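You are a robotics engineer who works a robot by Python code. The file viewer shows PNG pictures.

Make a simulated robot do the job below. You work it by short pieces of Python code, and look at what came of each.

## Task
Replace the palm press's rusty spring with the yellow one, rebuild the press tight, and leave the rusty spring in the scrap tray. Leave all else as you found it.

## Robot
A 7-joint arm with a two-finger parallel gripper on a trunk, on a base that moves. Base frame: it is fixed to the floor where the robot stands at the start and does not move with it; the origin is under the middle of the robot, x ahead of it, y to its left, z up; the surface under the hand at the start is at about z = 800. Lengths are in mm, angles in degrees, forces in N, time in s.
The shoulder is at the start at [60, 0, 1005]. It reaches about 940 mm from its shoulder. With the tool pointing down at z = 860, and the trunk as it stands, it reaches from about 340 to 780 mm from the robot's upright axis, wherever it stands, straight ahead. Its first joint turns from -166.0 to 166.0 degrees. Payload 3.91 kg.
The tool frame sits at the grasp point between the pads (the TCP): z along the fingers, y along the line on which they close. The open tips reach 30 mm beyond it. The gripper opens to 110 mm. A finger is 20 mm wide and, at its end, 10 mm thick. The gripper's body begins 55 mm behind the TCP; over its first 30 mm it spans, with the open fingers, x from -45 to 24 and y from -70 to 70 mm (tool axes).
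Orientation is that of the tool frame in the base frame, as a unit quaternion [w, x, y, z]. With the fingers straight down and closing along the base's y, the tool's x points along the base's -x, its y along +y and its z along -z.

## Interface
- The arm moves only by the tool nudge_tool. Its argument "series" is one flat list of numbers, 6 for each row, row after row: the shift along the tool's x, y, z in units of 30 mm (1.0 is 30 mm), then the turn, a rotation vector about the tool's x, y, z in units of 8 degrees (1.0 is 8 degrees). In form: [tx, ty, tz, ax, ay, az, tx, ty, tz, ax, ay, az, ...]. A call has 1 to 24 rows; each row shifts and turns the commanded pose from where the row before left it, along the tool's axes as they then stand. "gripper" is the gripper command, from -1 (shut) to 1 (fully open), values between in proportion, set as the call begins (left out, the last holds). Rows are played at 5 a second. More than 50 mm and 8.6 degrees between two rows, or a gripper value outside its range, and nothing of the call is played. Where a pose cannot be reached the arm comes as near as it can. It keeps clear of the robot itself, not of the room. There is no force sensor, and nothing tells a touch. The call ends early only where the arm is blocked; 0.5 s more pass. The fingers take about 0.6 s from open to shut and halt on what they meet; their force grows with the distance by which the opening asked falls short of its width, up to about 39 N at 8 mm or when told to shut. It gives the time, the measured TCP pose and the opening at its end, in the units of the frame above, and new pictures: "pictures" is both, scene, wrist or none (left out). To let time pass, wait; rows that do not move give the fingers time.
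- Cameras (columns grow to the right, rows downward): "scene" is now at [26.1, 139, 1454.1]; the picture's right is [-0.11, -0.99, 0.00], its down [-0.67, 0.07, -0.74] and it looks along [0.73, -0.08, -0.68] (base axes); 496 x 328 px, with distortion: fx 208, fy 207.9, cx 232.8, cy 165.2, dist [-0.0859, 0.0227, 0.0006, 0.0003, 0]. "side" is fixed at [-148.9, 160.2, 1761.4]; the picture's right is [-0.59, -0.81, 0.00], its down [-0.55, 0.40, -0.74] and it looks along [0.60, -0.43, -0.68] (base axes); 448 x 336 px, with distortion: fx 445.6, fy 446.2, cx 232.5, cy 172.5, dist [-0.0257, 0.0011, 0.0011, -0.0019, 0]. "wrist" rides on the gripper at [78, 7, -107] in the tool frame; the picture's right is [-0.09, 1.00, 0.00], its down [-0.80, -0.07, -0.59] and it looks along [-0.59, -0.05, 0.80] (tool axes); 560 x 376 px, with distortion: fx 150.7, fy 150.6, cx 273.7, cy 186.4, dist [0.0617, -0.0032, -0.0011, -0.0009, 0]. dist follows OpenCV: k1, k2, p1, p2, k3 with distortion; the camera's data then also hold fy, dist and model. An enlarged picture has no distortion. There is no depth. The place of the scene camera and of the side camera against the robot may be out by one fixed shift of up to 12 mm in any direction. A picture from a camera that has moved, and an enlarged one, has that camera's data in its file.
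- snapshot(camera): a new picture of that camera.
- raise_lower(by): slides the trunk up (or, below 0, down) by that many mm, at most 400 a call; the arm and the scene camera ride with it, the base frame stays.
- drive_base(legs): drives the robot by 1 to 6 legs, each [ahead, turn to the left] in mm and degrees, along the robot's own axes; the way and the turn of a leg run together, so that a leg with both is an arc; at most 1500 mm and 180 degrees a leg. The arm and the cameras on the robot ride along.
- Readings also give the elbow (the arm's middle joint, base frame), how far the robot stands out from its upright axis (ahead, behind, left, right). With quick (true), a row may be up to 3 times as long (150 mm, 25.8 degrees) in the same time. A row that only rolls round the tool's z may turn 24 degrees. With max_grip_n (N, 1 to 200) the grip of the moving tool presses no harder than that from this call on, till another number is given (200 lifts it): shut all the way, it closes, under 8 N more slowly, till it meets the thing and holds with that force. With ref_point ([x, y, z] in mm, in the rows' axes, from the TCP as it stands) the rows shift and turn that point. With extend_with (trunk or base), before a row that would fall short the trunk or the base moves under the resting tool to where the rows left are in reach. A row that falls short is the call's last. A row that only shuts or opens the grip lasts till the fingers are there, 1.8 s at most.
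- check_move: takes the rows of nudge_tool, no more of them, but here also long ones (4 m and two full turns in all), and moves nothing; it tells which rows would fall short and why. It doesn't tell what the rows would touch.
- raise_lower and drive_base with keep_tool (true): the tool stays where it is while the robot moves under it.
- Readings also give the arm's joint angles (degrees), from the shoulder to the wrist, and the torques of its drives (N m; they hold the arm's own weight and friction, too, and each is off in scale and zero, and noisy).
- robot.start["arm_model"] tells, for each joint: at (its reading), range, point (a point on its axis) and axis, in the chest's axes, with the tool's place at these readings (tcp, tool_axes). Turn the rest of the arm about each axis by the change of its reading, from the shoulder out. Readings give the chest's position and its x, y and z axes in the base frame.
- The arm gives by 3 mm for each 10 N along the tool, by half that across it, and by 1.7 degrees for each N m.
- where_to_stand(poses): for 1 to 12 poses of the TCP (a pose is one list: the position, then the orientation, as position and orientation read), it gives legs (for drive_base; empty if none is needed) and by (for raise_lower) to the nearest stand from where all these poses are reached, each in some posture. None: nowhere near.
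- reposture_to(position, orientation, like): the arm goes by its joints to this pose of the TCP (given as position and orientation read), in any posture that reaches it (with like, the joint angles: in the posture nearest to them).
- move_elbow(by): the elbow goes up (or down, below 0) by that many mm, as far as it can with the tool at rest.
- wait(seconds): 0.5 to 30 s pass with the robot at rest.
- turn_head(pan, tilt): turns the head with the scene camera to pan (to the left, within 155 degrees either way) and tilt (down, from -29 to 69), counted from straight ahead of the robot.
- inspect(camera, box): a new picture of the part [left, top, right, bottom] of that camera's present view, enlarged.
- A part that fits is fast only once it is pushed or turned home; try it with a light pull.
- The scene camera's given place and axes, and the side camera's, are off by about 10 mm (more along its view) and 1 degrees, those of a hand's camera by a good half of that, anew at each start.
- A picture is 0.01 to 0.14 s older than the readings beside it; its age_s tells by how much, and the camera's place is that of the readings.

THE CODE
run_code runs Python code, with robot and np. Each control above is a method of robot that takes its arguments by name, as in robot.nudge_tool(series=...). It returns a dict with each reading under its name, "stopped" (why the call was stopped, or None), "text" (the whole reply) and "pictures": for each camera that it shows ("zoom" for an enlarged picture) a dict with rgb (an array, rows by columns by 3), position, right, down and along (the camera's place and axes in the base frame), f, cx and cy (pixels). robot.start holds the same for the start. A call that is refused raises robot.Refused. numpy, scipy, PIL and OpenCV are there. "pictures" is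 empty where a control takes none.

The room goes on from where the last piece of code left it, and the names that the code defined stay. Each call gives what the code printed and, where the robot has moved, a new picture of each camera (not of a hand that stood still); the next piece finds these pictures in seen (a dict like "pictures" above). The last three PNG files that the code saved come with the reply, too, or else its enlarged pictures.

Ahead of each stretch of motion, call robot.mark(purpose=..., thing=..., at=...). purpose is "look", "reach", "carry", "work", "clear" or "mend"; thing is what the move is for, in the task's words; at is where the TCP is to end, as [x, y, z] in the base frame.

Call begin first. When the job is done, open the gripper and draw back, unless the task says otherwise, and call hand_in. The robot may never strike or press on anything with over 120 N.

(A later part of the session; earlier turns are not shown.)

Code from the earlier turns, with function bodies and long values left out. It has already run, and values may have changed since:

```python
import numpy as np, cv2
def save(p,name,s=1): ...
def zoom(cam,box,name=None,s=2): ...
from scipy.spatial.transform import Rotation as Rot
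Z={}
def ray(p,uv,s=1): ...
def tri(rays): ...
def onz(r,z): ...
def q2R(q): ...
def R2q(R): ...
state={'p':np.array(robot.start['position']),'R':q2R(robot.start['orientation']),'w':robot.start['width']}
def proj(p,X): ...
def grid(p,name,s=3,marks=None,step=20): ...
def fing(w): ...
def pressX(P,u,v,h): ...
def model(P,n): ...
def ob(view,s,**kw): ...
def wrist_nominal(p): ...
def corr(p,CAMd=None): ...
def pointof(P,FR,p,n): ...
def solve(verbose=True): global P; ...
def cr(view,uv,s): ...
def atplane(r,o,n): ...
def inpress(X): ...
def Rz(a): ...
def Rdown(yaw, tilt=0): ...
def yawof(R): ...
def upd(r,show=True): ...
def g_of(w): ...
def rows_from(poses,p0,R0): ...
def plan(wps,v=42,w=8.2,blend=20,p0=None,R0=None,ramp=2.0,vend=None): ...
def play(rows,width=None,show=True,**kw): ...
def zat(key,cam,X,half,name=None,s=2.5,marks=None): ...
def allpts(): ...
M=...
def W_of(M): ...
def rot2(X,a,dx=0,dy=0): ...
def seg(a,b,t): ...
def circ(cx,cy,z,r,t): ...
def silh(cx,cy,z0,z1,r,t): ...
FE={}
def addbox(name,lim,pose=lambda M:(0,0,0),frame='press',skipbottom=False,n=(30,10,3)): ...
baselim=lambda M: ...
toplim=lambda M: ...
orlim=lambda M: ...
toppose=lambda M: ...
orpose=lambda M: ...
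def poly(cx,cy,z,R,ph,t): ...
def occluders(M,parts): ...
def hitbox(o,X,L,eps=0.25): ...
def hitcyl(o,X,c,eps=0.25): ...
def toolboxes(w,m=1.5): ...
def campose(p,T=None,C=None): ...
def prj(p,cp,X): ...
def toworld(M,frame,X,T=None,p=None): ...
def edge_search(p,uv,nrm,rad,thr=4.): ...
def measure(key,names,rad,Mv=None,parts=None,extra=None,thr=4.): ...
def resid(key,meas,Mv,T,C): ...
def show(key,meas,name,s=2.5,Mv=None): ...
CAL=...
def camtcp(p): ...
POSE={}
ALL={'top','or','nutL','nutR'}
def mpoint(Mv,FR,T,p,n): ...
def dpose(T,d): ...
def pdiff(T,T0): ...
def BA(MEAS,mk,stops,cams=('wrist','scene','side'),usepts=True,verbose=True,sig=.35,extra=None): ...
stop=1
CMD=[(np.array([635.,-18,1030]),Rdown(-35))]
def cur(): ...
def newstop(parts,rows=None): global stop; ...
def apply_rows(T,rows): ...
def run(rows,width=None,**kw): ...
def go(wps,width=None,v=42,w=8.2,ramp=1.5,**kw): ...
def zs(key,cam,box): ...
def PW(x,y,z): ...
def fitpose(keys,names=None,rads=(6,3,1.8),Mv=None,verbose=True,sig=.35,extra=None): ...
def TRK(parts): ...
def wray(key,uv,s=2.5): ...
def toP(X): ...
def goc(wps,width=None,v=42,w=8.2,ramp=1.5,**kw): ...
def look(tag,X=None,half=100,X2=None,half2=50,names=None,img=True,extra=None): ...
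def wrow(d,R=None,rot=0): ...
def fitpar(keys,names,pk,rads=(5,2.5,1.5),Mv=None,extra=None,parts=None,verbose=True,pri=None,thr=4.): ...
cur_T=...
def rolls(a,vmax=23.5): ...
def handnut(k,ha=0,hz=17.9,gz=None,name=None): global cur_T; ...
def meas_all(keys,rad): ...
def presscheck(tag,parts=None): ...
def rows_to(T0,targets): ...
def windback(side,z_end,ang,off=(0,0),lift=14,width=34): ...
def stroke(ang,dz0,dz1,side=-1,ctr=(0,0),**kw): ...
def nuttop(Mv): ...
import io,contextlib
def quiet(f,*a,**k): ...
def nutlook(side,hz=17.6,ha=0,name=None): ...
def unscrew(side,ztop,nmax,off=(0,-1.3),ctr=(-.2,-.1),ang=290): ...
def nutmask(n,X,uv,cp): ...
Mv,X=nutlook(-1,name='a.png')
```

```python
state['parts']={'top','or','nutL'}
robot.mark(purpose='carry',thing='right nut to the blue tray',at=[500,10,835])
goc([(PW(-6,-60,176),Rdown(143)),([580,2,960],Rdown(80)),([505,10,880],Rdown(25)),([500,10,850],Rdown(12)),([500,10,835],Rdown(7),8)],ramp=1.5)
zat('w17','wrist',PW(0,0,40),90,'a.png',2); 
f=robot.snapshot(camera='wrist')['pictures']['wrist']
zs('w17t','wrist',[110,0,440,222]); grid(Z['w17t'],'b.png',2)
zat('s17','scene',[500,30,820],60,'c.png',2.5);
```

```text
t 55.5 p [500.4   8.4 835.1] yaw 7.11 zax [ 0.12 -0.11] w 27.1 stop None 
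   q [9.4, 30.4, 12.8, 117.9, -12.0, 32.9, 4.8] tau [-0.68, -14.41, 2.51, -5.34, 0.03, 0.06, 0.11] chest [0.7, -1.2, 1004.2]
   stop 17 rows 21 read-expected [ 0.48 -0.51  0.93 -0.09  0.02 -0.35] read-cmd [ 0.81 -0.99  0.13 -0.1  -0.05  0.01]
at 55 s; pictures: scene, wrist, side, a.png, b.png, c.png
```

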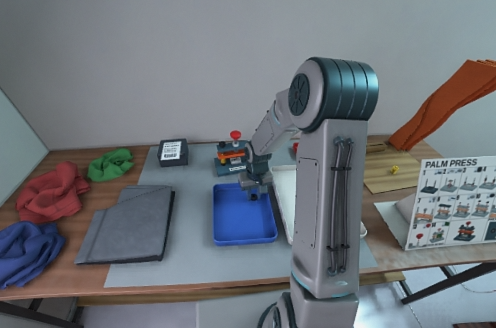

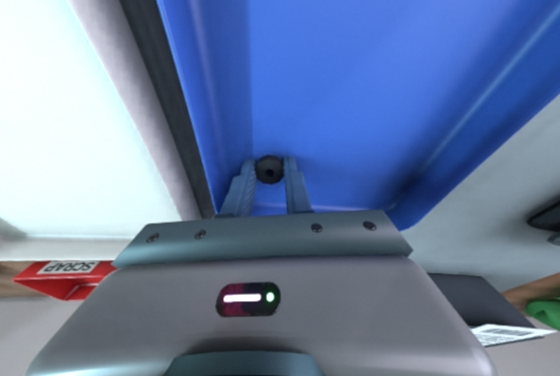

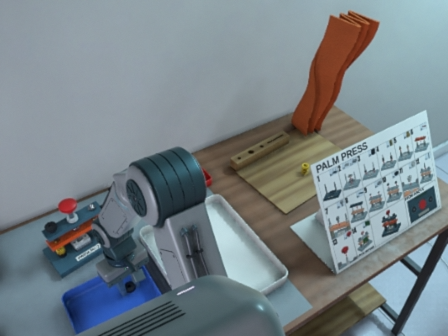

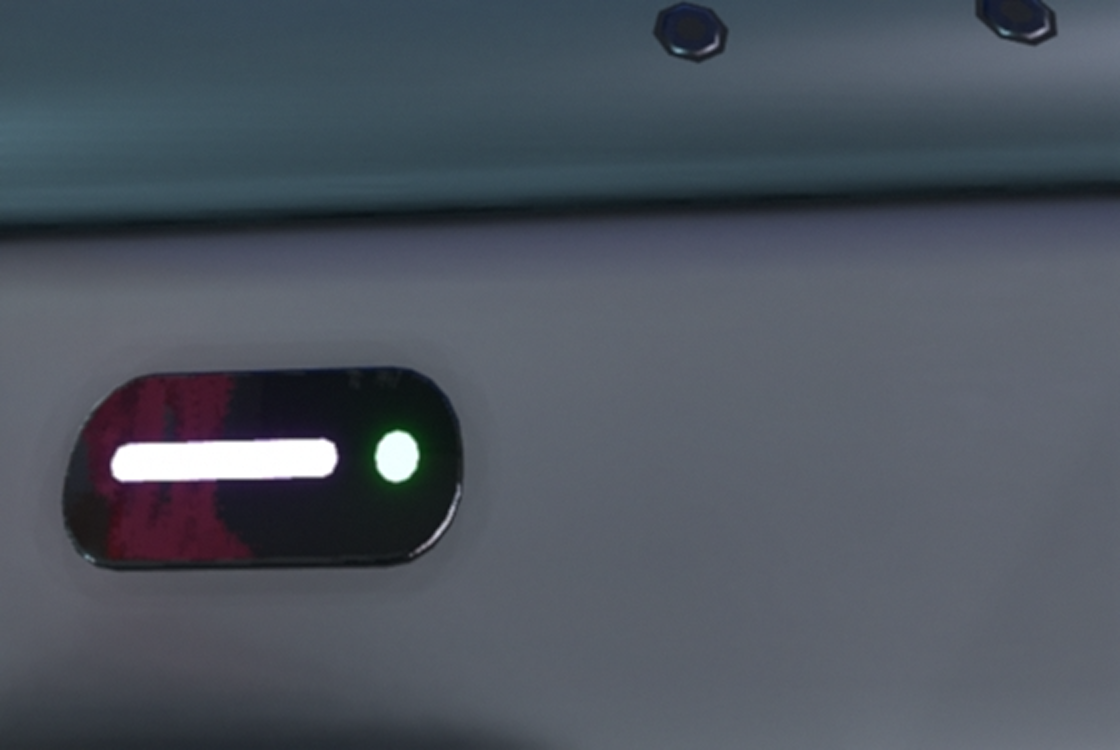

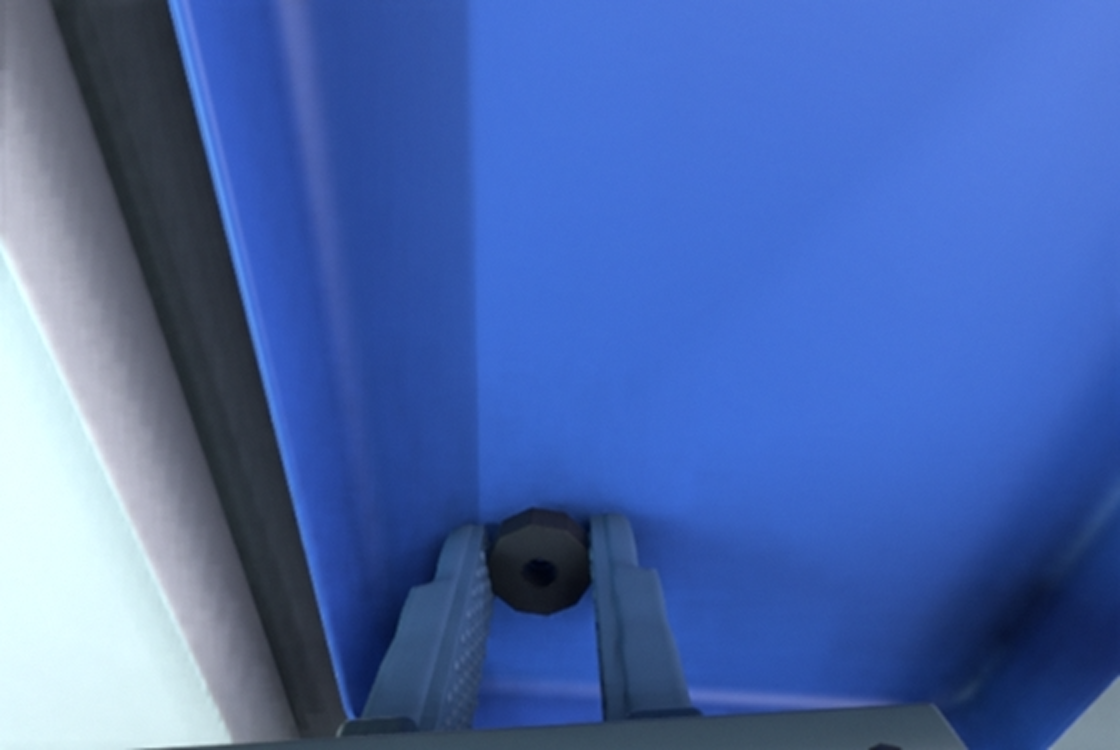

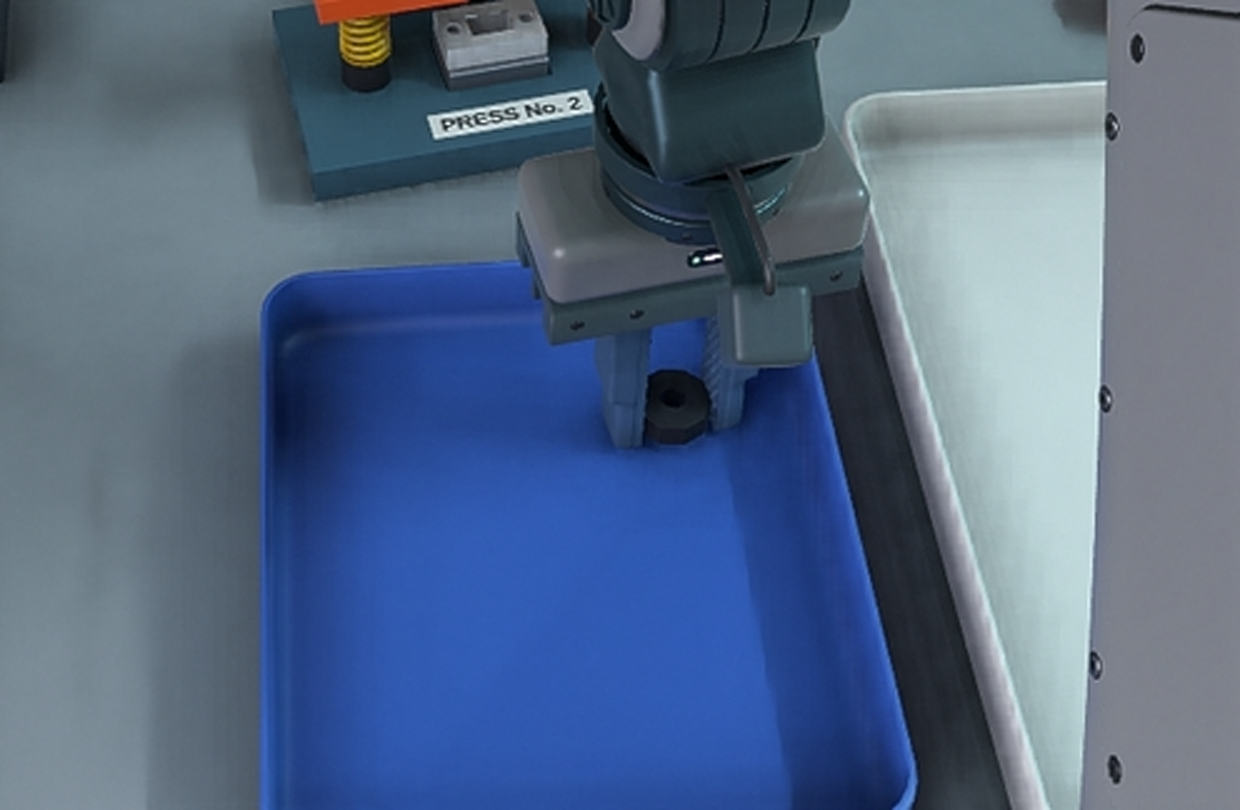

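```python
zat('w17f','wrist',cur()[0]+cur()[1]@np.array([0,0,28]),50); Mv=handnut('w17f',ha=-2.3); NUTR=(cur()[0]+cur()[1]@np.array([Mv['hx'],Mv['hy'],Mv['hz']]),yawof(cur()[1])-Mv['ha']); print(NUTR)
M['px']-=.3; M['py']-=.15; M['yaw']-=.15
robot.mark(purpose='clear',thing='right nut',at=[500,10,835])
run([np.zeros(6)],width=35)
zat('w18f','wrist',cur()[0]+cur()[1]@np.array([0,0,28]),50); Mv=handnut('w18f',ha=-2.3,hz=19,name='c.png')
robot.mark(purpose='reach',thing='left nut of the palm press',at=PW(0,M['pd'],150.3).round().tolist())
yaw0=M['yaw']-144
goc([([502,12,880],Rdown(-5)),([560,60,985],Rdown(-55)),(PW(-25,M['pd']+3,215),Rdown(-115)),(PW(0,M['pd']+1,195),Rdown(yaw0)),(PW(0,M['pd']-.3,150.3),None,14)],width=34)
Mv,X=nutlook(1,name='a.png'); grid(Z['w%d'%stop],'b.png',2)
```

```text
hx=-0.56(0.06) hy=-0.28(0.02) hz=19.08(0.09) ha=-2.54(0.27) | med 0.17 n 57
(array([501.41470982,   8.77088714, 816.0507355 ]), 9.547672313714166)
t 56.1 p [500.5  10.1 833.8] yaw 7.00 zax [ 0.01 -0.11] w 35.2 stop None 
   q [9.3, 30.5, 12.8, 117.9, -12.0, 32.9, 4.8] tau [-0.44, -15.79, 2.47, -5.16, -0.08, 0.13, 0.15] chest [0.7, -1.1, 1004.1]
   stop 18 rows 1 read-expected [ 0.06  0.25 -0.84 -0.02  0.16 -0.01] read-cmd [ 0.87 -0.74 -0.71 -0.12  0.11  0.  ]
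    hx=0.41(0.10) hy=-0.74(0.06) hz=18.14(0.17) ha=-1.37(0.54) | med 0.24 n 32
t 61.0 p [687.7 110.7 952.9] yaw -136.82 zax [-0.21 -0.08] w 34.0 stop None 
   q [-16.9, 45.7, -13.1, 65.6, 9.9, 69.9, 141.1] tau [-0.18, -22.51, -0.21, -7.61, -0.04, -0.03, 0.03] chest [-0.5, 0.7, 1004.3]
   stop 19 rows 23 read-expected [-0.22  2.63  0.61  0.05  0.08  0.12] read-cmd [ 0.87  2.13 -0.66 -0.06  0.19  0.12]
stop 19 t 61.0 yaw -136.9 nut [ -0.44  54.42 132.12] hand [-1.45  0.09 16.91  0.12] fit-cmd [ 0.64  0.91 -1.27 -0.04  0.21  0.09] w 34.0 tau7 0.03 chest [-0.5, 0.7, 1004.3]
at 61 s; pictures: scene, wrist, side, c.png, a.png, b.png
```

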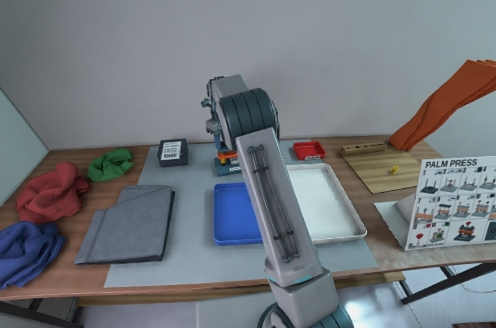

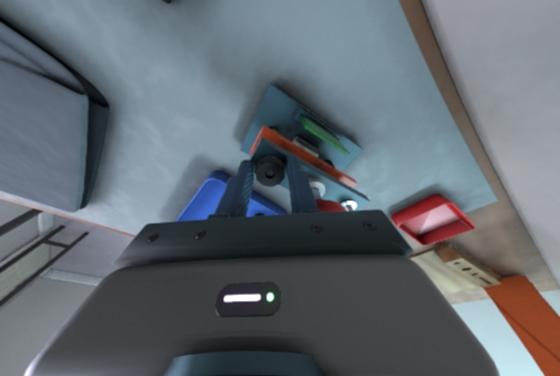

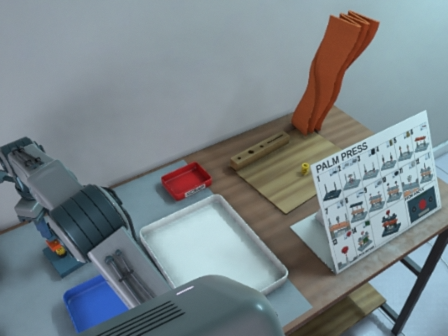

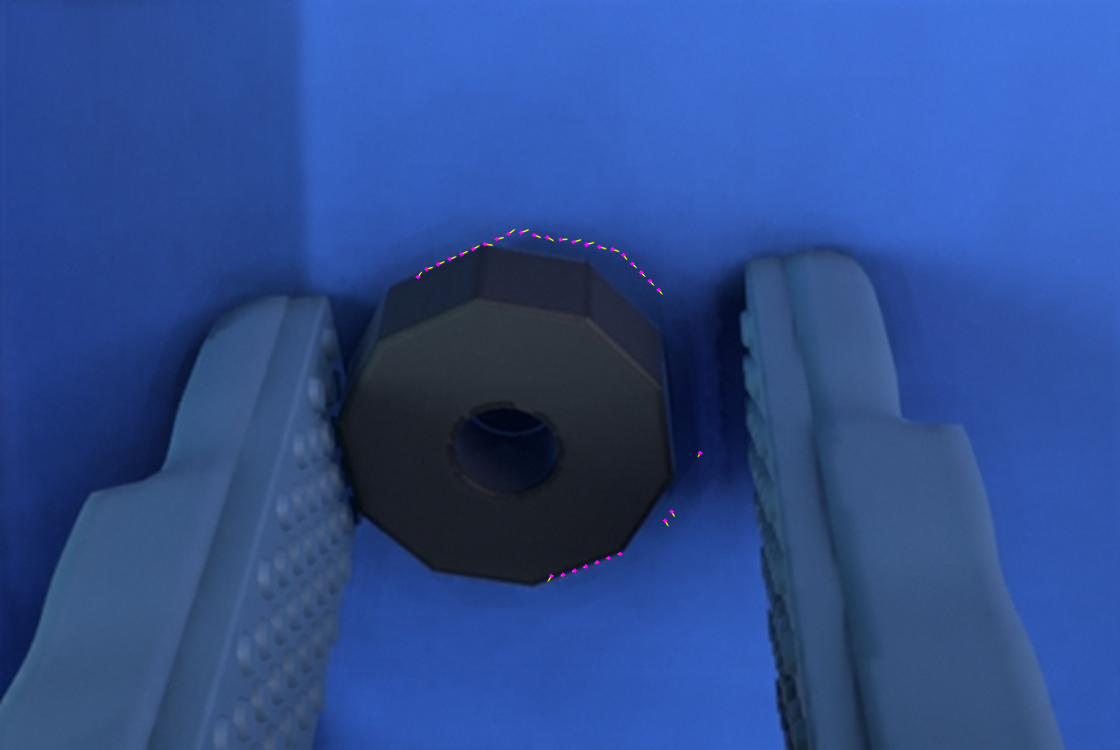

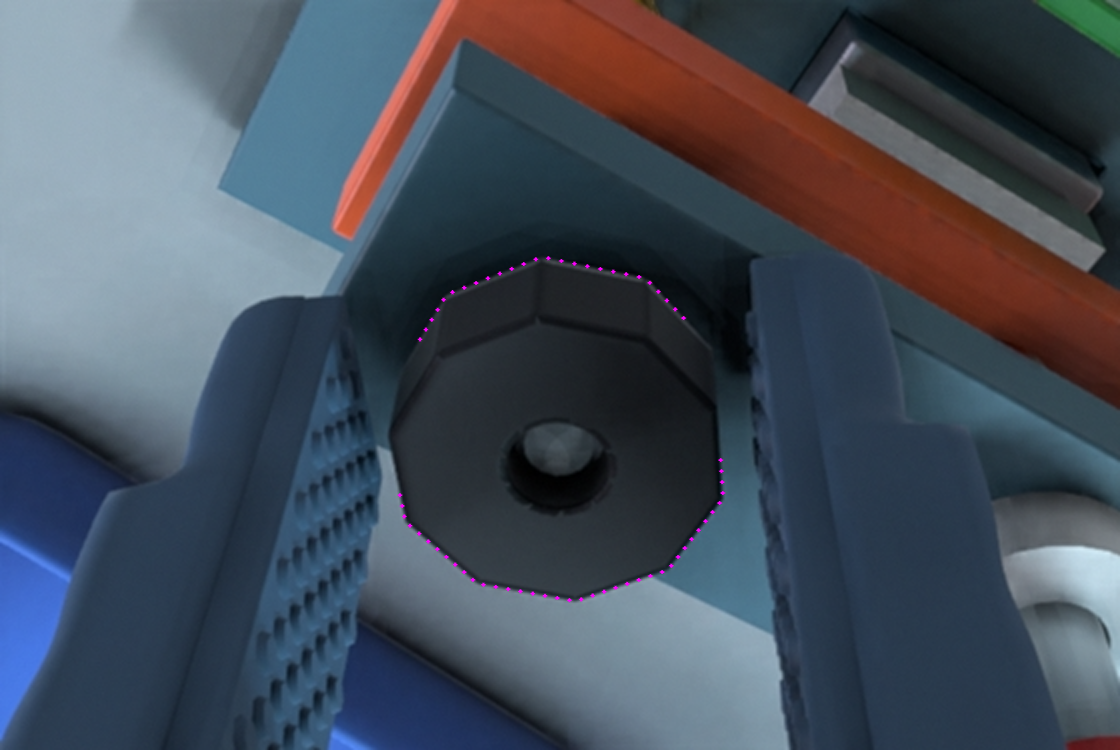

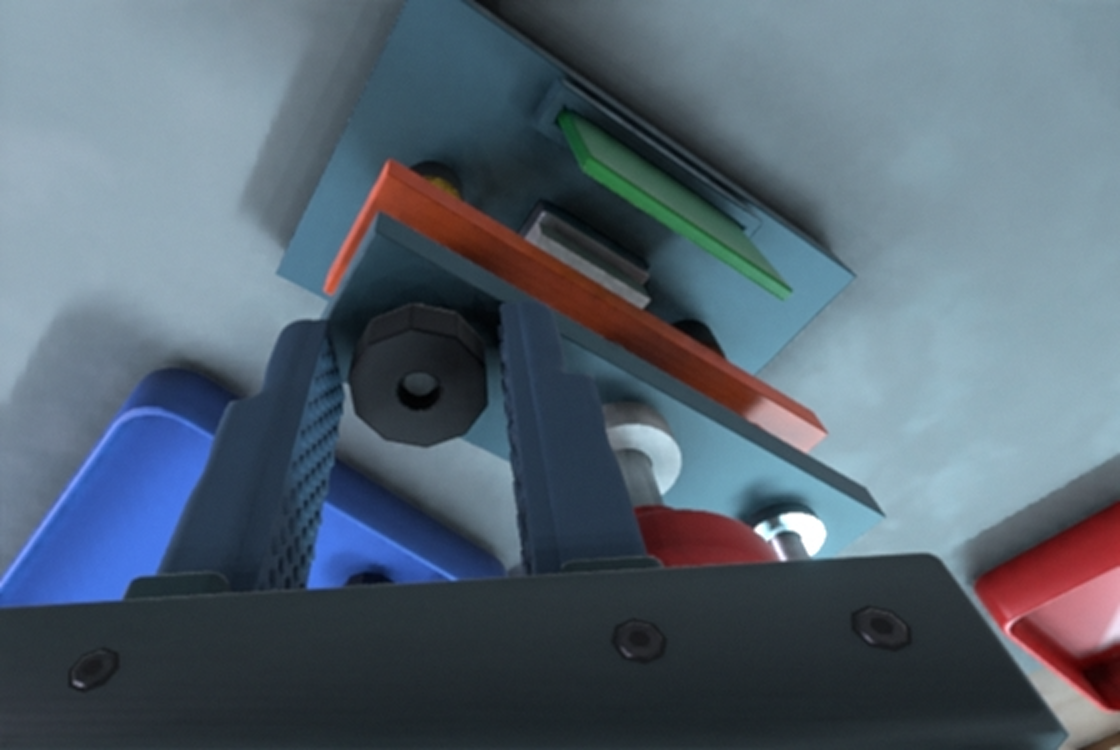

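```python
def apply_rows(T,rows,ref=None):
    p,R=T; ref=np.zeros(3) if ref is None else np.array(ref,float); p=p+R@ref
    for r in np.array(rows).reshape(-1,6): p=p+R@r[:3]*30; R=R@Rot.from_rotvec(np.radians(r[3:]*8)).as_matrix()
    return p-R@ref,R
def run(rows,width=None,**kw):
    ref=kw.get('ref_point'); r=play(rows,width,**kw); CMD.append(apply_rows(CMD[-1],rows,ref)); exp=apply_rows(cur(),rows,ref); newstop(state.get('parts',ALL))
    print('   stop',stop,'rows',len(np.array(rows).reshape(-1,6)),'read-cmd',pdiff(POSE[stop],CMD[-1]).round(2)); return r
def stroke(ang,dz0,dz1,side=-1,ctr=(0,0),hx=0.,first=(8,),**kw):
    s=np.sign(ang); mid=abs(ang)-8-sum(first); n=int(np.ceil(mid/23.9)); ref=[round(float(hx),2),0,0]
    d=PW(ctr[0],side*M['pd']+ctr[1],0)-(CMD[-1][0]+CMD[-1][1]@ref); d[2]=dz0
    rows=[np.zeros(6),wrow(d,rot=s*first[0])]+[wrow([0,0,0],rot=s*a) for a in first[1:]]+[np.array([0,0,0,0,0,-s*mid/n/8])]*n+[wrow([0,0,dz1],rot=s*8)]
    return run(rows,width=0,ref_point=ref,**kw)
robot.mark(purpose='work',thing='left nut: unscrew',at=PW(0,M['pd'],155).round().tolist())
state['parts']={'top','or'}
stroke(288,0,.6,side=1,hx=-1.3,first=(3,7,12))
Mv,X=nutlook(1,name='a.png'); presscheck('dd'); zat('s11','scene',PW(0,20,125),42,'c.png',2.5);
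```

```text
t 64.9 p [687.  107.9 952.9] yaw 151.51 zax [ 0.19 -0.17] w 27.7 stop None 
   q [13.2, 52.6, 46.8, 66.0, -36.8, 75.4, -121.2] tau [-2.03, -22.91, 8.11, -7.74, 0.26, -0.35, 0.09] chest [0.5, 0.4, 1006.8]
   stop 20 rows 16 read-cmd [-0.45  0.92 -0.63 -0.11 -0.19  0.43]
stop 20 t 64.9 yaw 151.5 nut [ -0.48  54.89 133.48] hand [-1.2  -0.13 16.89 -0.16] fit-cmd [-0.69 -0.   -0.53 -0.13 -0.2   0.46] w 27.7 tau7 0.09 chest [0.5, 0.4, 1006.8]
press by side cam: d [-0.19 -0.07 -0.07]
at 65 s; pictures: scene, wrist, side, a.png, c.png
```

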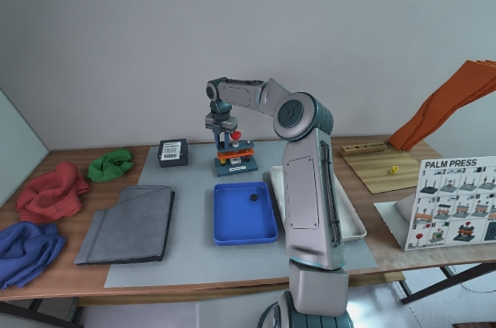

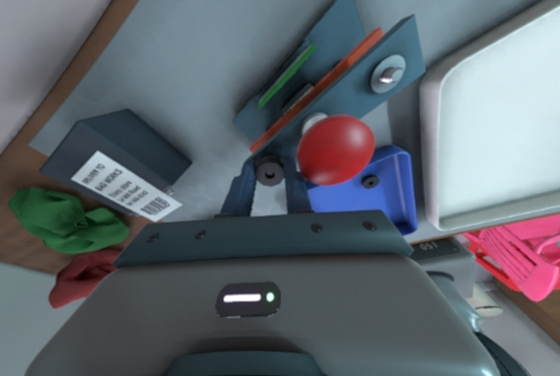

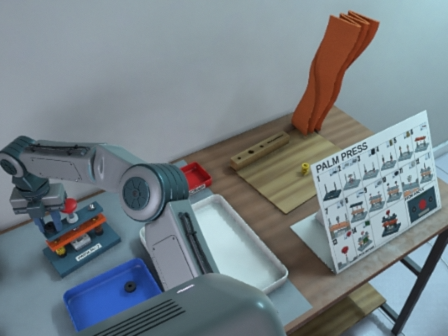

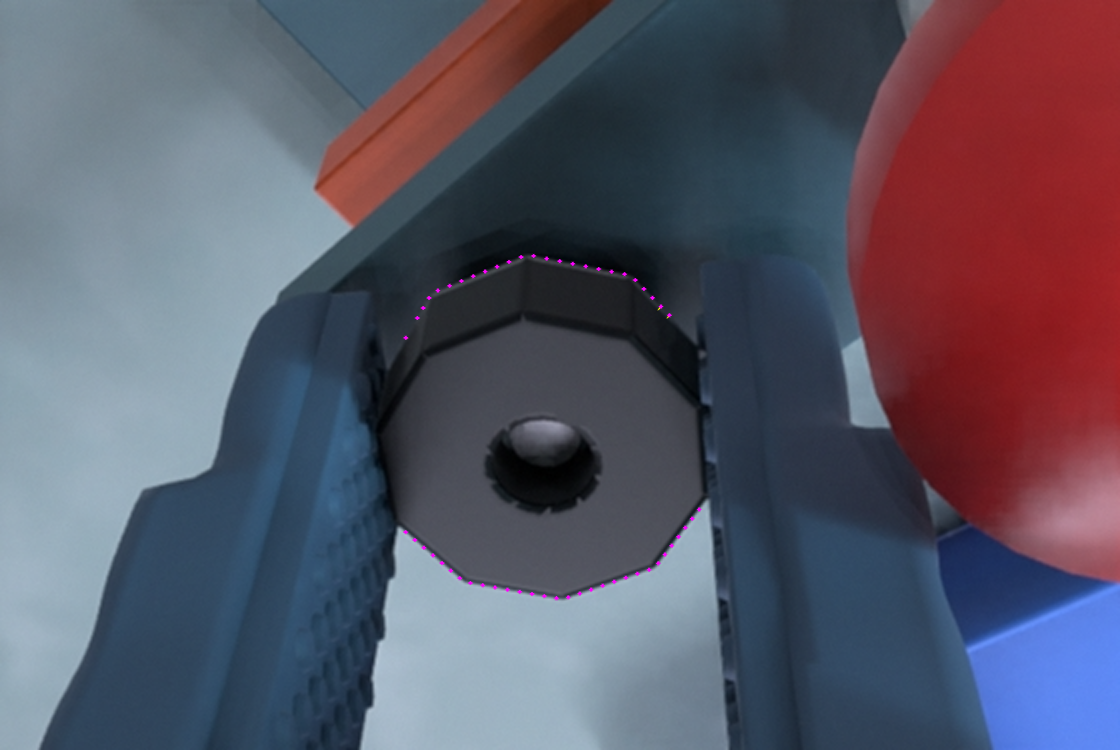

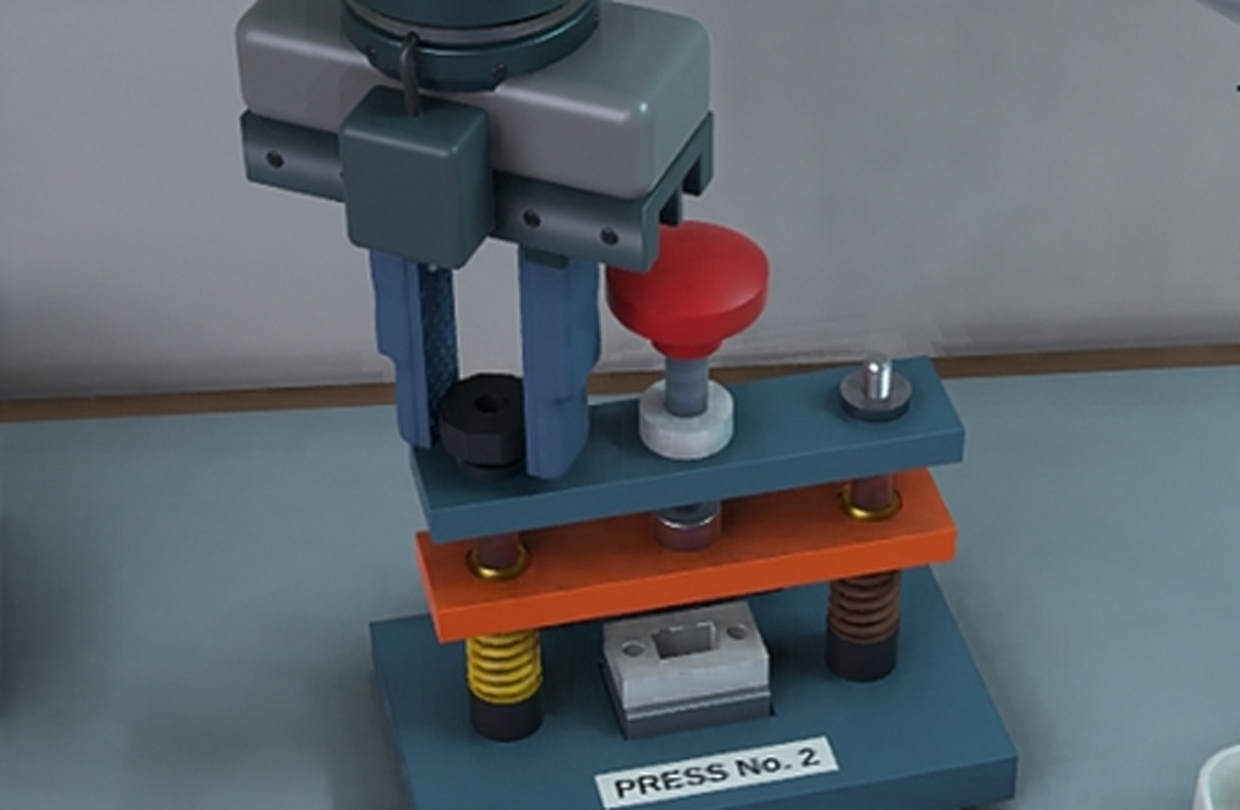

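```python
zat('w20w','wrist',PW(0,-M['pd'],122),46,'c.png',2)
M.update(wr=9.5,wz=119.,wxL=0.,wyL=0.,wxR=0.,wyR=0.,wb=4.5,tipr=3.0,thz=129.6,thr=3.9)
for s,nm in((1,'L'),(-1,'R')):
    FE['wash1'+nm]=('loop','press',lambda M,t,s=s,nm=nm:circ(M['wx'+nm],s*M['pd']+M['wy'+nm],M['wz'],M['wr'],t),48)
    FE['wash0'+nm]=('loop','press',lambda M,t,s=s,nm=nm:circ(M['wx'+nm],s*M['pd']+M['wy'+nm],M['tzt']+.05,M['wr'],t),48)
    FE['tip'+nm]=('loop','press',lambda M,t,s=s:circ(0,s*M['pd'],M['thz']+.02,M['tipr'],t),24)
    FE['stud'+nm]=('sil','press',lambda M,t,s=s:silh(0,s*M['pd'],M['wz']+.5,M['thz']-1.5,M['thr'],t),8,lambda M,s=s:(0,s*M['pd'],M['thr']))
Mv,me=fitpar(['w20w'],['wash1R','studR'],['wr','wz','wxR','wyR','thr'],rads=(3,1.5,1),pri={'wxR':(0,.3),'wyR':(0,.3)})
show('w20w',me['w20w']+measure('w20w',['wash0R','tipR'],2,Mv),'c.png',2,Mv)
def unscrew(side,ztop,n,pull=0.,off=(0,-1.3),ctr=(-.1,0),ang=288):
    for i in range(n):
        quiet(windback,side,ztop+17.7,-ang,off=off)
        Mv,X=nutlook(side,name='b.png')
        if abs(Mv['hx'])>2.4 or abs(Mv['hy'])>2.9 or abs(X[2]-ztop)>1.2: print('check'); return ztop,False
        quiet(stroke,ang,.4,.7+pull,side=side,ctr=ctr,hx=Mv['hx'])
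        Mv,X=nutlook(side,name='a.png'); ztop+=1.27*ang/360
        print('   expected',round(ztop,2))
    return ztop,True
zL,ok=unscrew(1,133.7,4); presscheck('dd');
```

```text
wr=9.92(0.04) wz=119.23(0.52) wxR=-0.22(0.22) wyR=0.22(0.21) thr=3.99(0.01) | med 0.16 n 55
stop 21 t 68.8 yaw -137.0 nut [  3.49  60.24 154.83] hand [4.58 0.66 8.71 3.61] fit-cmd [-1.16  4.42 12.06  0.24 -1.06  0.03] w 33.5 tau7 0.15 chest [-1.2, 0.8, 1007.0]
check
press by side cam: d [-0.2  -0.05 -0.08]
at 69 s; pictures: scene, wrist, side, c.png, b.png
```

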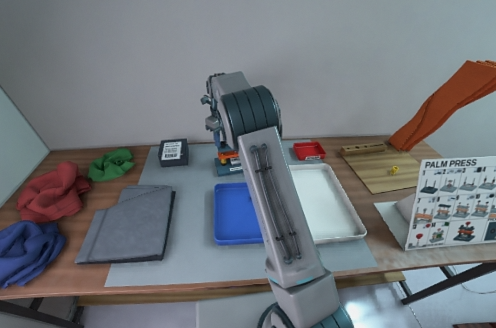

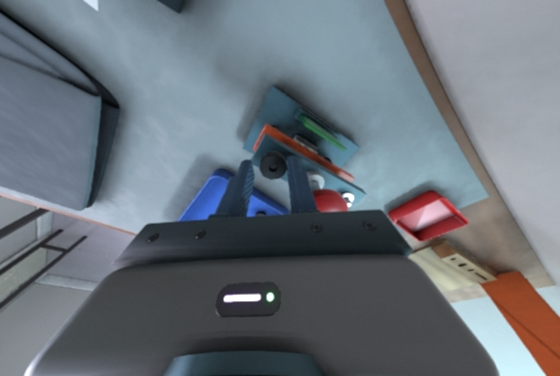

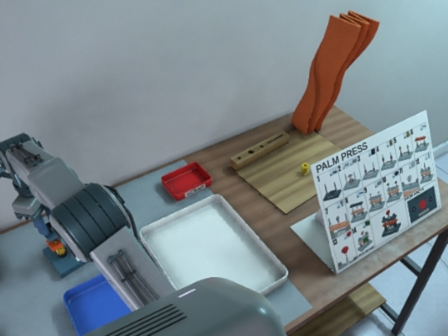

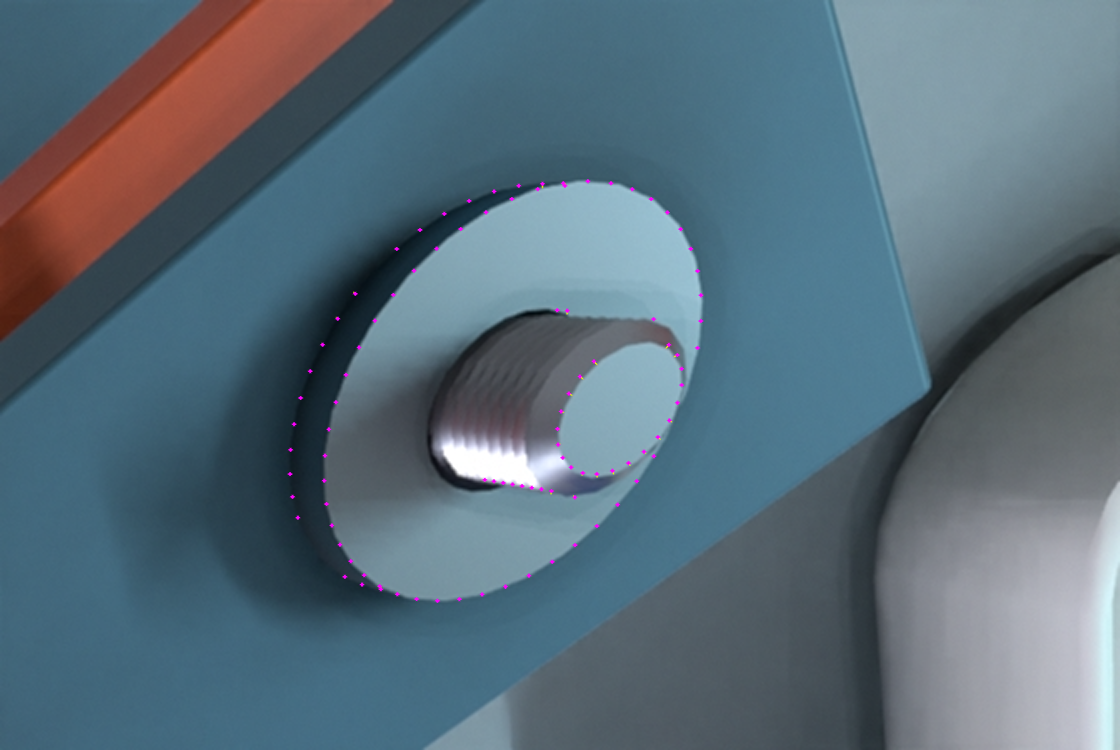

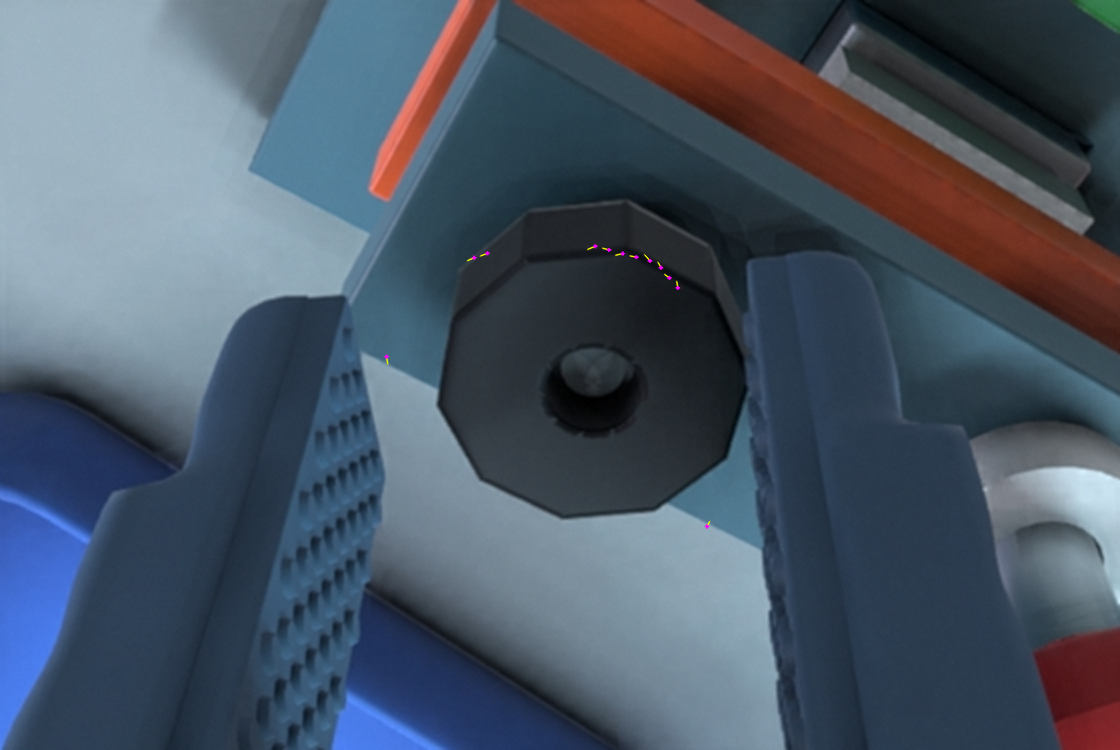

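```python
print(state['r']['text'])
robot.mark(purpose='mend',thing='left nut: finger landed on its top',at=PW(0,M['pd'],167).round().tolist())
T=CMD[-1]
run([wrow([0,0,8]),wrow([0,0,8])])
tag='w%d'%stop; look(tag,PW(0,10,90),120,img=False)
Xt=cur()[1].T@(PW(0,M['pd'],133.7)-cur()[0]); print(Xt)
def handnut2(k,h0,name=None,ha=None):
    global cur_T
    cur_T=[POSE[Z[k]['stop']],0]; best=None
    def mask(n,X,uv,cp):
        Xt=(X-cur_T[0][0])@cur_T[0][1]
        return Xt[:,0]>h0[0]+6 if n=='hnutb' else Xt[:,0]<h0[0]-2
    for a in ([ha] if ha is not None else [-12,0,12]):
        Mv,me=fitpar([k],['hnut','hnutb'],['hx','hy','hz','ha'],extra=mask,parts=set(),Mv=dict(M,thz=100,hh=10.07,ha=a,hx=h0[0],hy=h0[1],hz=h0[2]),pri={'hz':(h0[2],h0[3] if len(h0)>3 else 1.)},verbose=False,rads=(7,4,2,1.2))
        r=resid(k,me[k],Mv,POSE[Z[k]['stop']],CAL); sc=(np.abs(r)<.4).sum()
        if best is None or sc>best[0]: best=(sc,Mv,me,len(r))
    sc,Mv,me,n=best; print('   nut in hand',np.round([Mv[k_] for k_ in('hx','hy','hz','ha')],2),'inliers',sc,'/',n)
    if name: show(k,me[k],name,2,Mv)
    return Mv
Mv=handnut2(tag+'f',Xt,'a.png'); print(nuttop(Mv))
```

```text
clock: 68.8
position: [685.1, 112.4, 966.2]
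orientation: [0.002, 0.93, 0.368, 0.009]
width: 33.5
joint angles: [-16.6, 44.4, -12.3, 65.8, 9.2, 69.7, 141.7]
joint torques: [4.07, -8.71, -1.78, -0.55, -1.15, 0.26, 0.15]
elbow: [344.6, 75.4, 1250.7]
joints allow a turn about the tool's z of: [40.0, -350.0]
trunk travel left (down, up): [-450.0, 160.0]
robot x, y, heading: [1.6, -5.2, 0.3]
stands out: [770.0, 250.0, 258.0, 258.0]
chest position: [-1.2, 0.8, 1007.0]
chest axes: [[1.0, 0.0016, 0.002], [-0.0016, 1.0, -0.0005], [-0.002, 0.0005, 1.0]]
head pan, tilt: [-6.2, 42.6]
t 69.7 p [686.4 107.  969.8] yaw -137.18 zax [0.21 0.08] w 34.2 stop None 
   q [-16.3, 44.6, -12.3, 64.6, 9.1, 71.5, 141.6] tau [-1.18, -21.37, 0.67, -8.2, -0.1, 0.16, 0.17] chest [1.4, 0.6, 1006.0]
   stop 22 rows 2 read-cmd [ 0.47  0.29 -0.47  0.14 -0.23 -0.14]
fit [686.81 106.83 970.11] inpress [  0.44  53.01 166.85] yaw -137.15 zax [0.19 0.16] | med 0.31 n 362 sd [0.1  0.08 0.2  0.05 0.04 0.04]
    -tcp [ 0.41 -0.17  0.31  0.07  0.02  0.04] -cam [ 0.06 -1.06 -0.57 -0.03  0.05 -0.05] -cmd [ 0.65 -0.44 -0.55  0.16 -0.19 -0.14]
[ 0.56064925 -1.73139276 33.15124933]
   nut in hand [ -0.12  -1.69  34.03 -17.21] inliers 62 / 65
[ -0.52847448  54.39265458 132.82179148]
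at 70 s; pictures: scene, wrist, side, a.png
```

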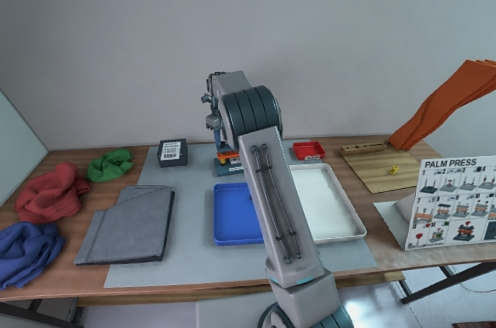

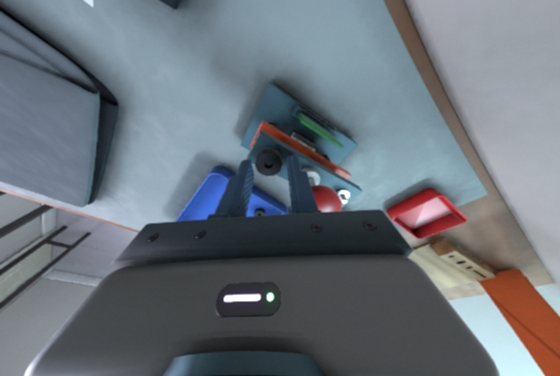

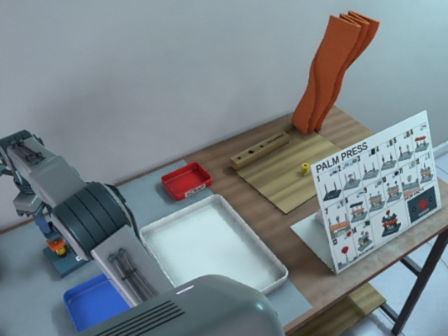

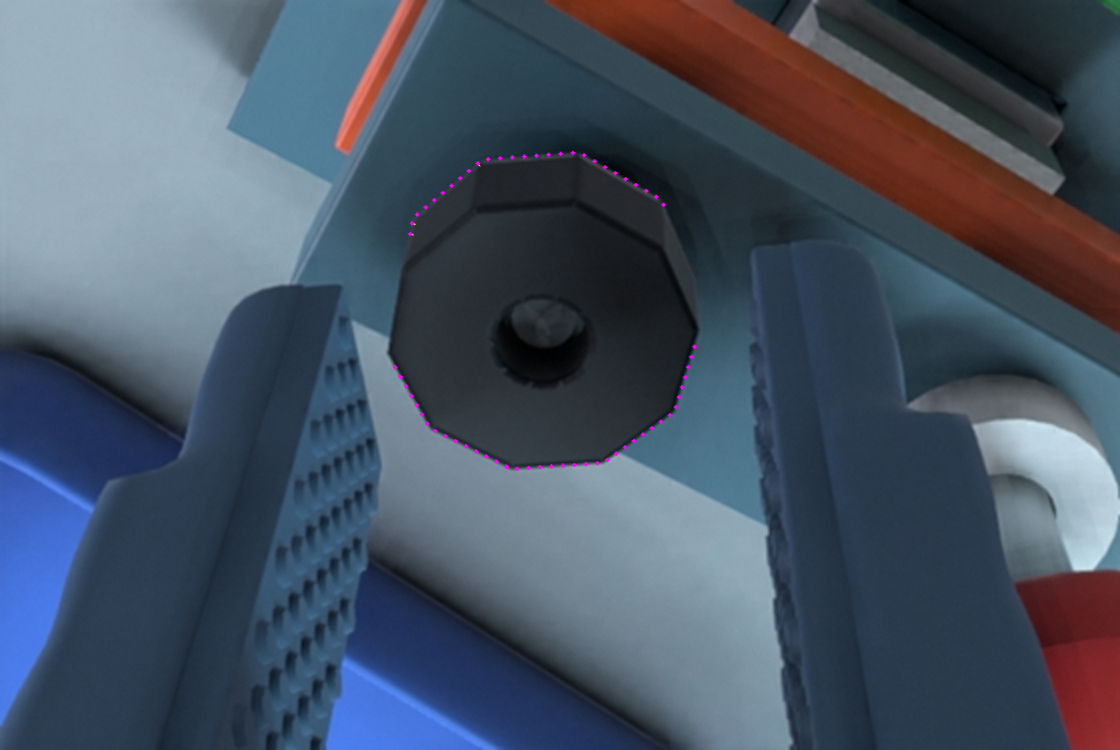

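```python
def windback(side,z_end,ang,off=(0,0),out=1.5,width=35.5):
    T=CMD[-1]; y0=yawof(T[1]); s=np.sign(ang); y=side*M['pd']; z0=toP(T[0])[2]; top=174.; o=np.array([off[0],off[1],0])
    tg=[(T[0],T[1]),(PW(0,y,z0+.4*(top-z0)),Rdown(y0+s*4)),(PW(0,y+side*out,top)+o,Rdown(y0+s*12.3))]
    rows=list(rows_from(tg,*T)); mid=abs(ang)-12.3-10.3; n=int(np.ceil(mid/23.9))
    rows+=[np.array([0,0,0,0,0,-s*mid/n/8])]*n
    T2=apply_rows(T,rows)
    rows+=list(rows_from([(PW(0,y,top-2)+o,Rdown(y0+ang-s*2)),(PW(0,y,top-.42*(top-z_end))+o,Rdown(y0+ang)),(PW(0,y,z_end)+o,Rdown(y0+ang))],*T2))
    return run(rows,width=width,show=False)
def nutlook(side,ztop,name=None,ha=None):
    tag='w%d'%stop
    quiet(look,tag,PW(0,side*10,90),120,img=False); Xt=cur()[1].T@(PW(0,side*M['pd'],ztop)-cur()[0])
    Mv=quiet(handnut2,tag+'f',Xt,name,ha); X=nuttop(Mv); e=pdiff(cur(),CMD[-1]); r=state['r']
    print('stop',stop,'t',r['clock'],'yaw %.1f'%yawof(cur()[1]),'tcpz %.2f'%toP(cur()[0])[2],'nut',X.round(2),'hand',np.round([Mv[k] for k in('hx','hy','hz','ha')],2),'fit-cmd',e.round(2),'w',r['width'],'tau2,7',r['joint torques'][1],r['joint torques'][6])
    return Mv,X
robot.mark(purpose='work',thing='left nut: unscrew',at=PW(0,M['pd'],155).round().tolist())
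goc([(PW(-.5,M['pd'],166),Rdown(-120)),(PW(-.5,M['pd'],151.3),None,10)],width=35.5,ramp=1)
Mv,X=nutlook(1,133.6,name='b.png')
if abs(Mv['hx'])<2.4 and abs(Mv['hy'])<2.9 and abs(pdiff(cur(),CMD[-1])[2])<2:
    stroke(271,.4,.6,side=1,hx=Mv['hx'],ctr=(-.2,0)); Mv,X=nutlook(1,134.6,name='a.png')
```

```text
t 71.1 p [685.1 109.5 952.2] yaw -120.00 zax [0.1  0.06] w 35.4 stop None 
   q [-14.7, 45.0, -8.8, 66.4, 6.8, 68.9, 126.0] tau [-0.69, -22.31, 0.53, -7.95, 0.0, -0.01, 0.19] chest [1.4, 0.6, 1006.1]
   stop 23 rows 5 read-cmd [-0.87  1.85 -2.51  0.06 -0.07 -0.13]
stop 23 t 71.1 yaw -120.0 tcpz 148.57 nut [ -0.5   54.43 132.84] hand [-1.11  1.04 15.73 -0.23] fit-cmd [-0.35  1.07 -2.73  0.07 -0.16 -0.05] w 35.4 tau2,7 -22.31 0.19
at 71 s; pictures: scene, wrist, side, b.png
```

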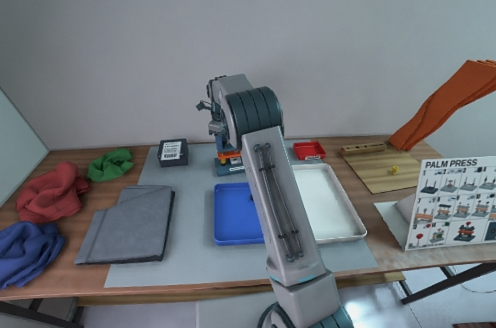

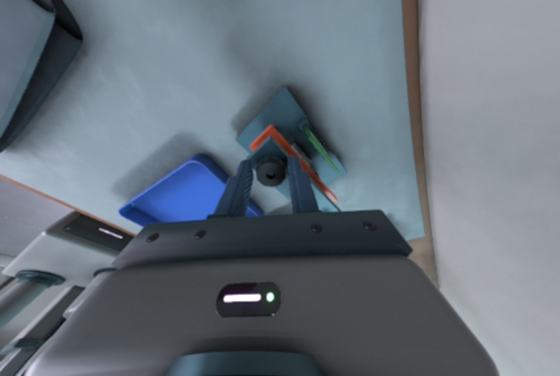

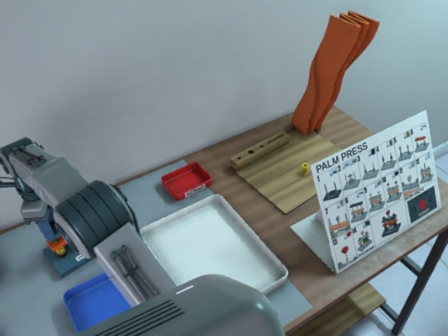

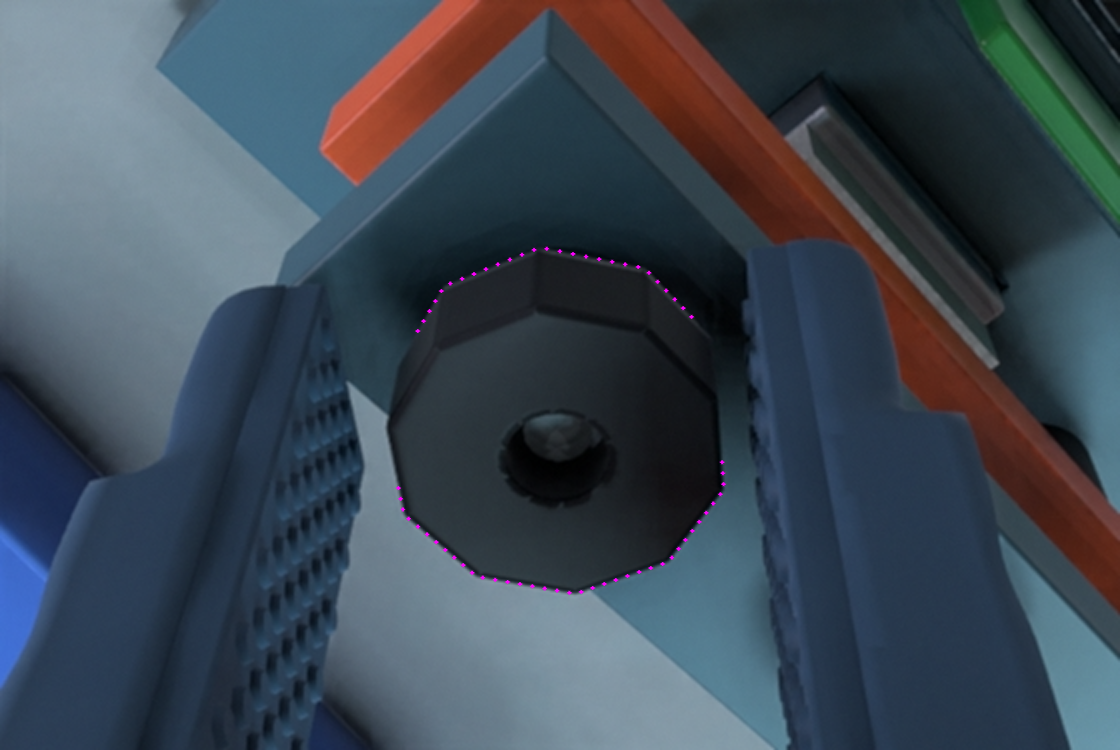

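```python
quiet(stroke,271,-.6,.4,side=1,hx=Mv['hx'],ctr=(-.3,0)); Mv,X=nutlook(1,134.4,name='a.png',ha=0)
def unscrew(side,ztop,n,pull=0.,off=(-.3,-1.0),ctr=(-.3,0),ang=288):
    for i in range(n):
        quiet(windback,side,ztop+17.7,-ang,off=off)
        Mv,X=nutlook(side,ztop,name='b.png'); e=pdiff(cur(),CMD[-1])
        if abs(Mv['hx'])>2.6 or abs(Mv['hy'])>3.2 or abs(X[2]-ztop)>1.5 or e[2]>2.5 or abs(Mv['ha'])>8: print('check'); return ztop,False
        quiet(stroke,ang,.4+.5*e[2],.6+pull,side=side,ctr=ctr,hx=Mv['hx']); ztop+=1.27*ang/360
        Mv,X=nutlook(side,ztop,name='a.png',ha=0)
        print('   expected',round(ztop,2))
    return ztop,True
zL,ok=unscrew(1,134.5,3); presscheck('dd');
```

```text
stop 24 t 75.1 yaw 151.4 tcpz 150.28 nut [ -0.4   54.94 134.28] hand [-1.   -0.12 16.    0.39] fit-cmd [-0.26  0.13 -0.82 -0.25 -0.    0.37] w 27.3 tau2,7 -24.55 0.17
stop 25 t 79.4 yaw -136.9 tcpz 151.14 nut [ -0.33  54.41 133.86] hand [ 1.9   0.16 17.27  0.33] fit-cmd [-1.42 -0.67 -1.06  0.15  0.17  0.07] w 35.3 tau2,7 -22.3 0.05
stop 26 t 83.0 yaw 151.1 tcpz 153.34 nut [ -0.32  54.91 135.74] hand [ 1.94 -0.13 17.6  -0.01] fit-cmd [-0.15 -0.06  0.67  0.17 -0.05  0.11] w 27.2 tau2,7 -22.2 0.09
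   expected 135.52
stop 27 t 87.2 yaw -136.8 tcpz 154.62 nut [ -0.35  54.4  134.83] hand [-0.23  0.42 19.78 -0.  ] fit-cmd [-0.08  0.92  1.4   0.21  0.11  0.22] w 35.5 tau2,7 -21.84 0.04
stop 28 t 90.9 yaw 151.2 tcpz 156.56 nut [ -0.4   55.08 136.62] hand [ 0.02 -0.15 19.93  1.96] fit-cmd [-0.39  0.26  1.64 -0.08  0.09  0.16] w 26.0 tau2,7 -22.17 0.01
   expected 136.53
stop 29 t 95.9 yaw -136.9 tcpz 153.73 nut [ -0.4   54.46 135.78] hand [-0.63 -0.15 17.96  2.16] fit-cmd [ 0.59  0.87 -0.5   0.13  0.24  0.14] w 36.1 tau2,7 -21.81 0.13
stop 30 t 99.5 yaw 151.2 tcpz 155.45 nut [ -0.45  55.11 137.38] hand [-0.19 -0.13 18.06  2.48] fit-cmd [-0.67  0.4   0.46 -0.11 -0.12  0.22] w 27.7 tau2,7 -21.16 0.13
   expected 137.55
press by side cam: d [-0.2  0.   0. ]
at 99 s; pictures: scene, wrist, side, b.png, a.png
```

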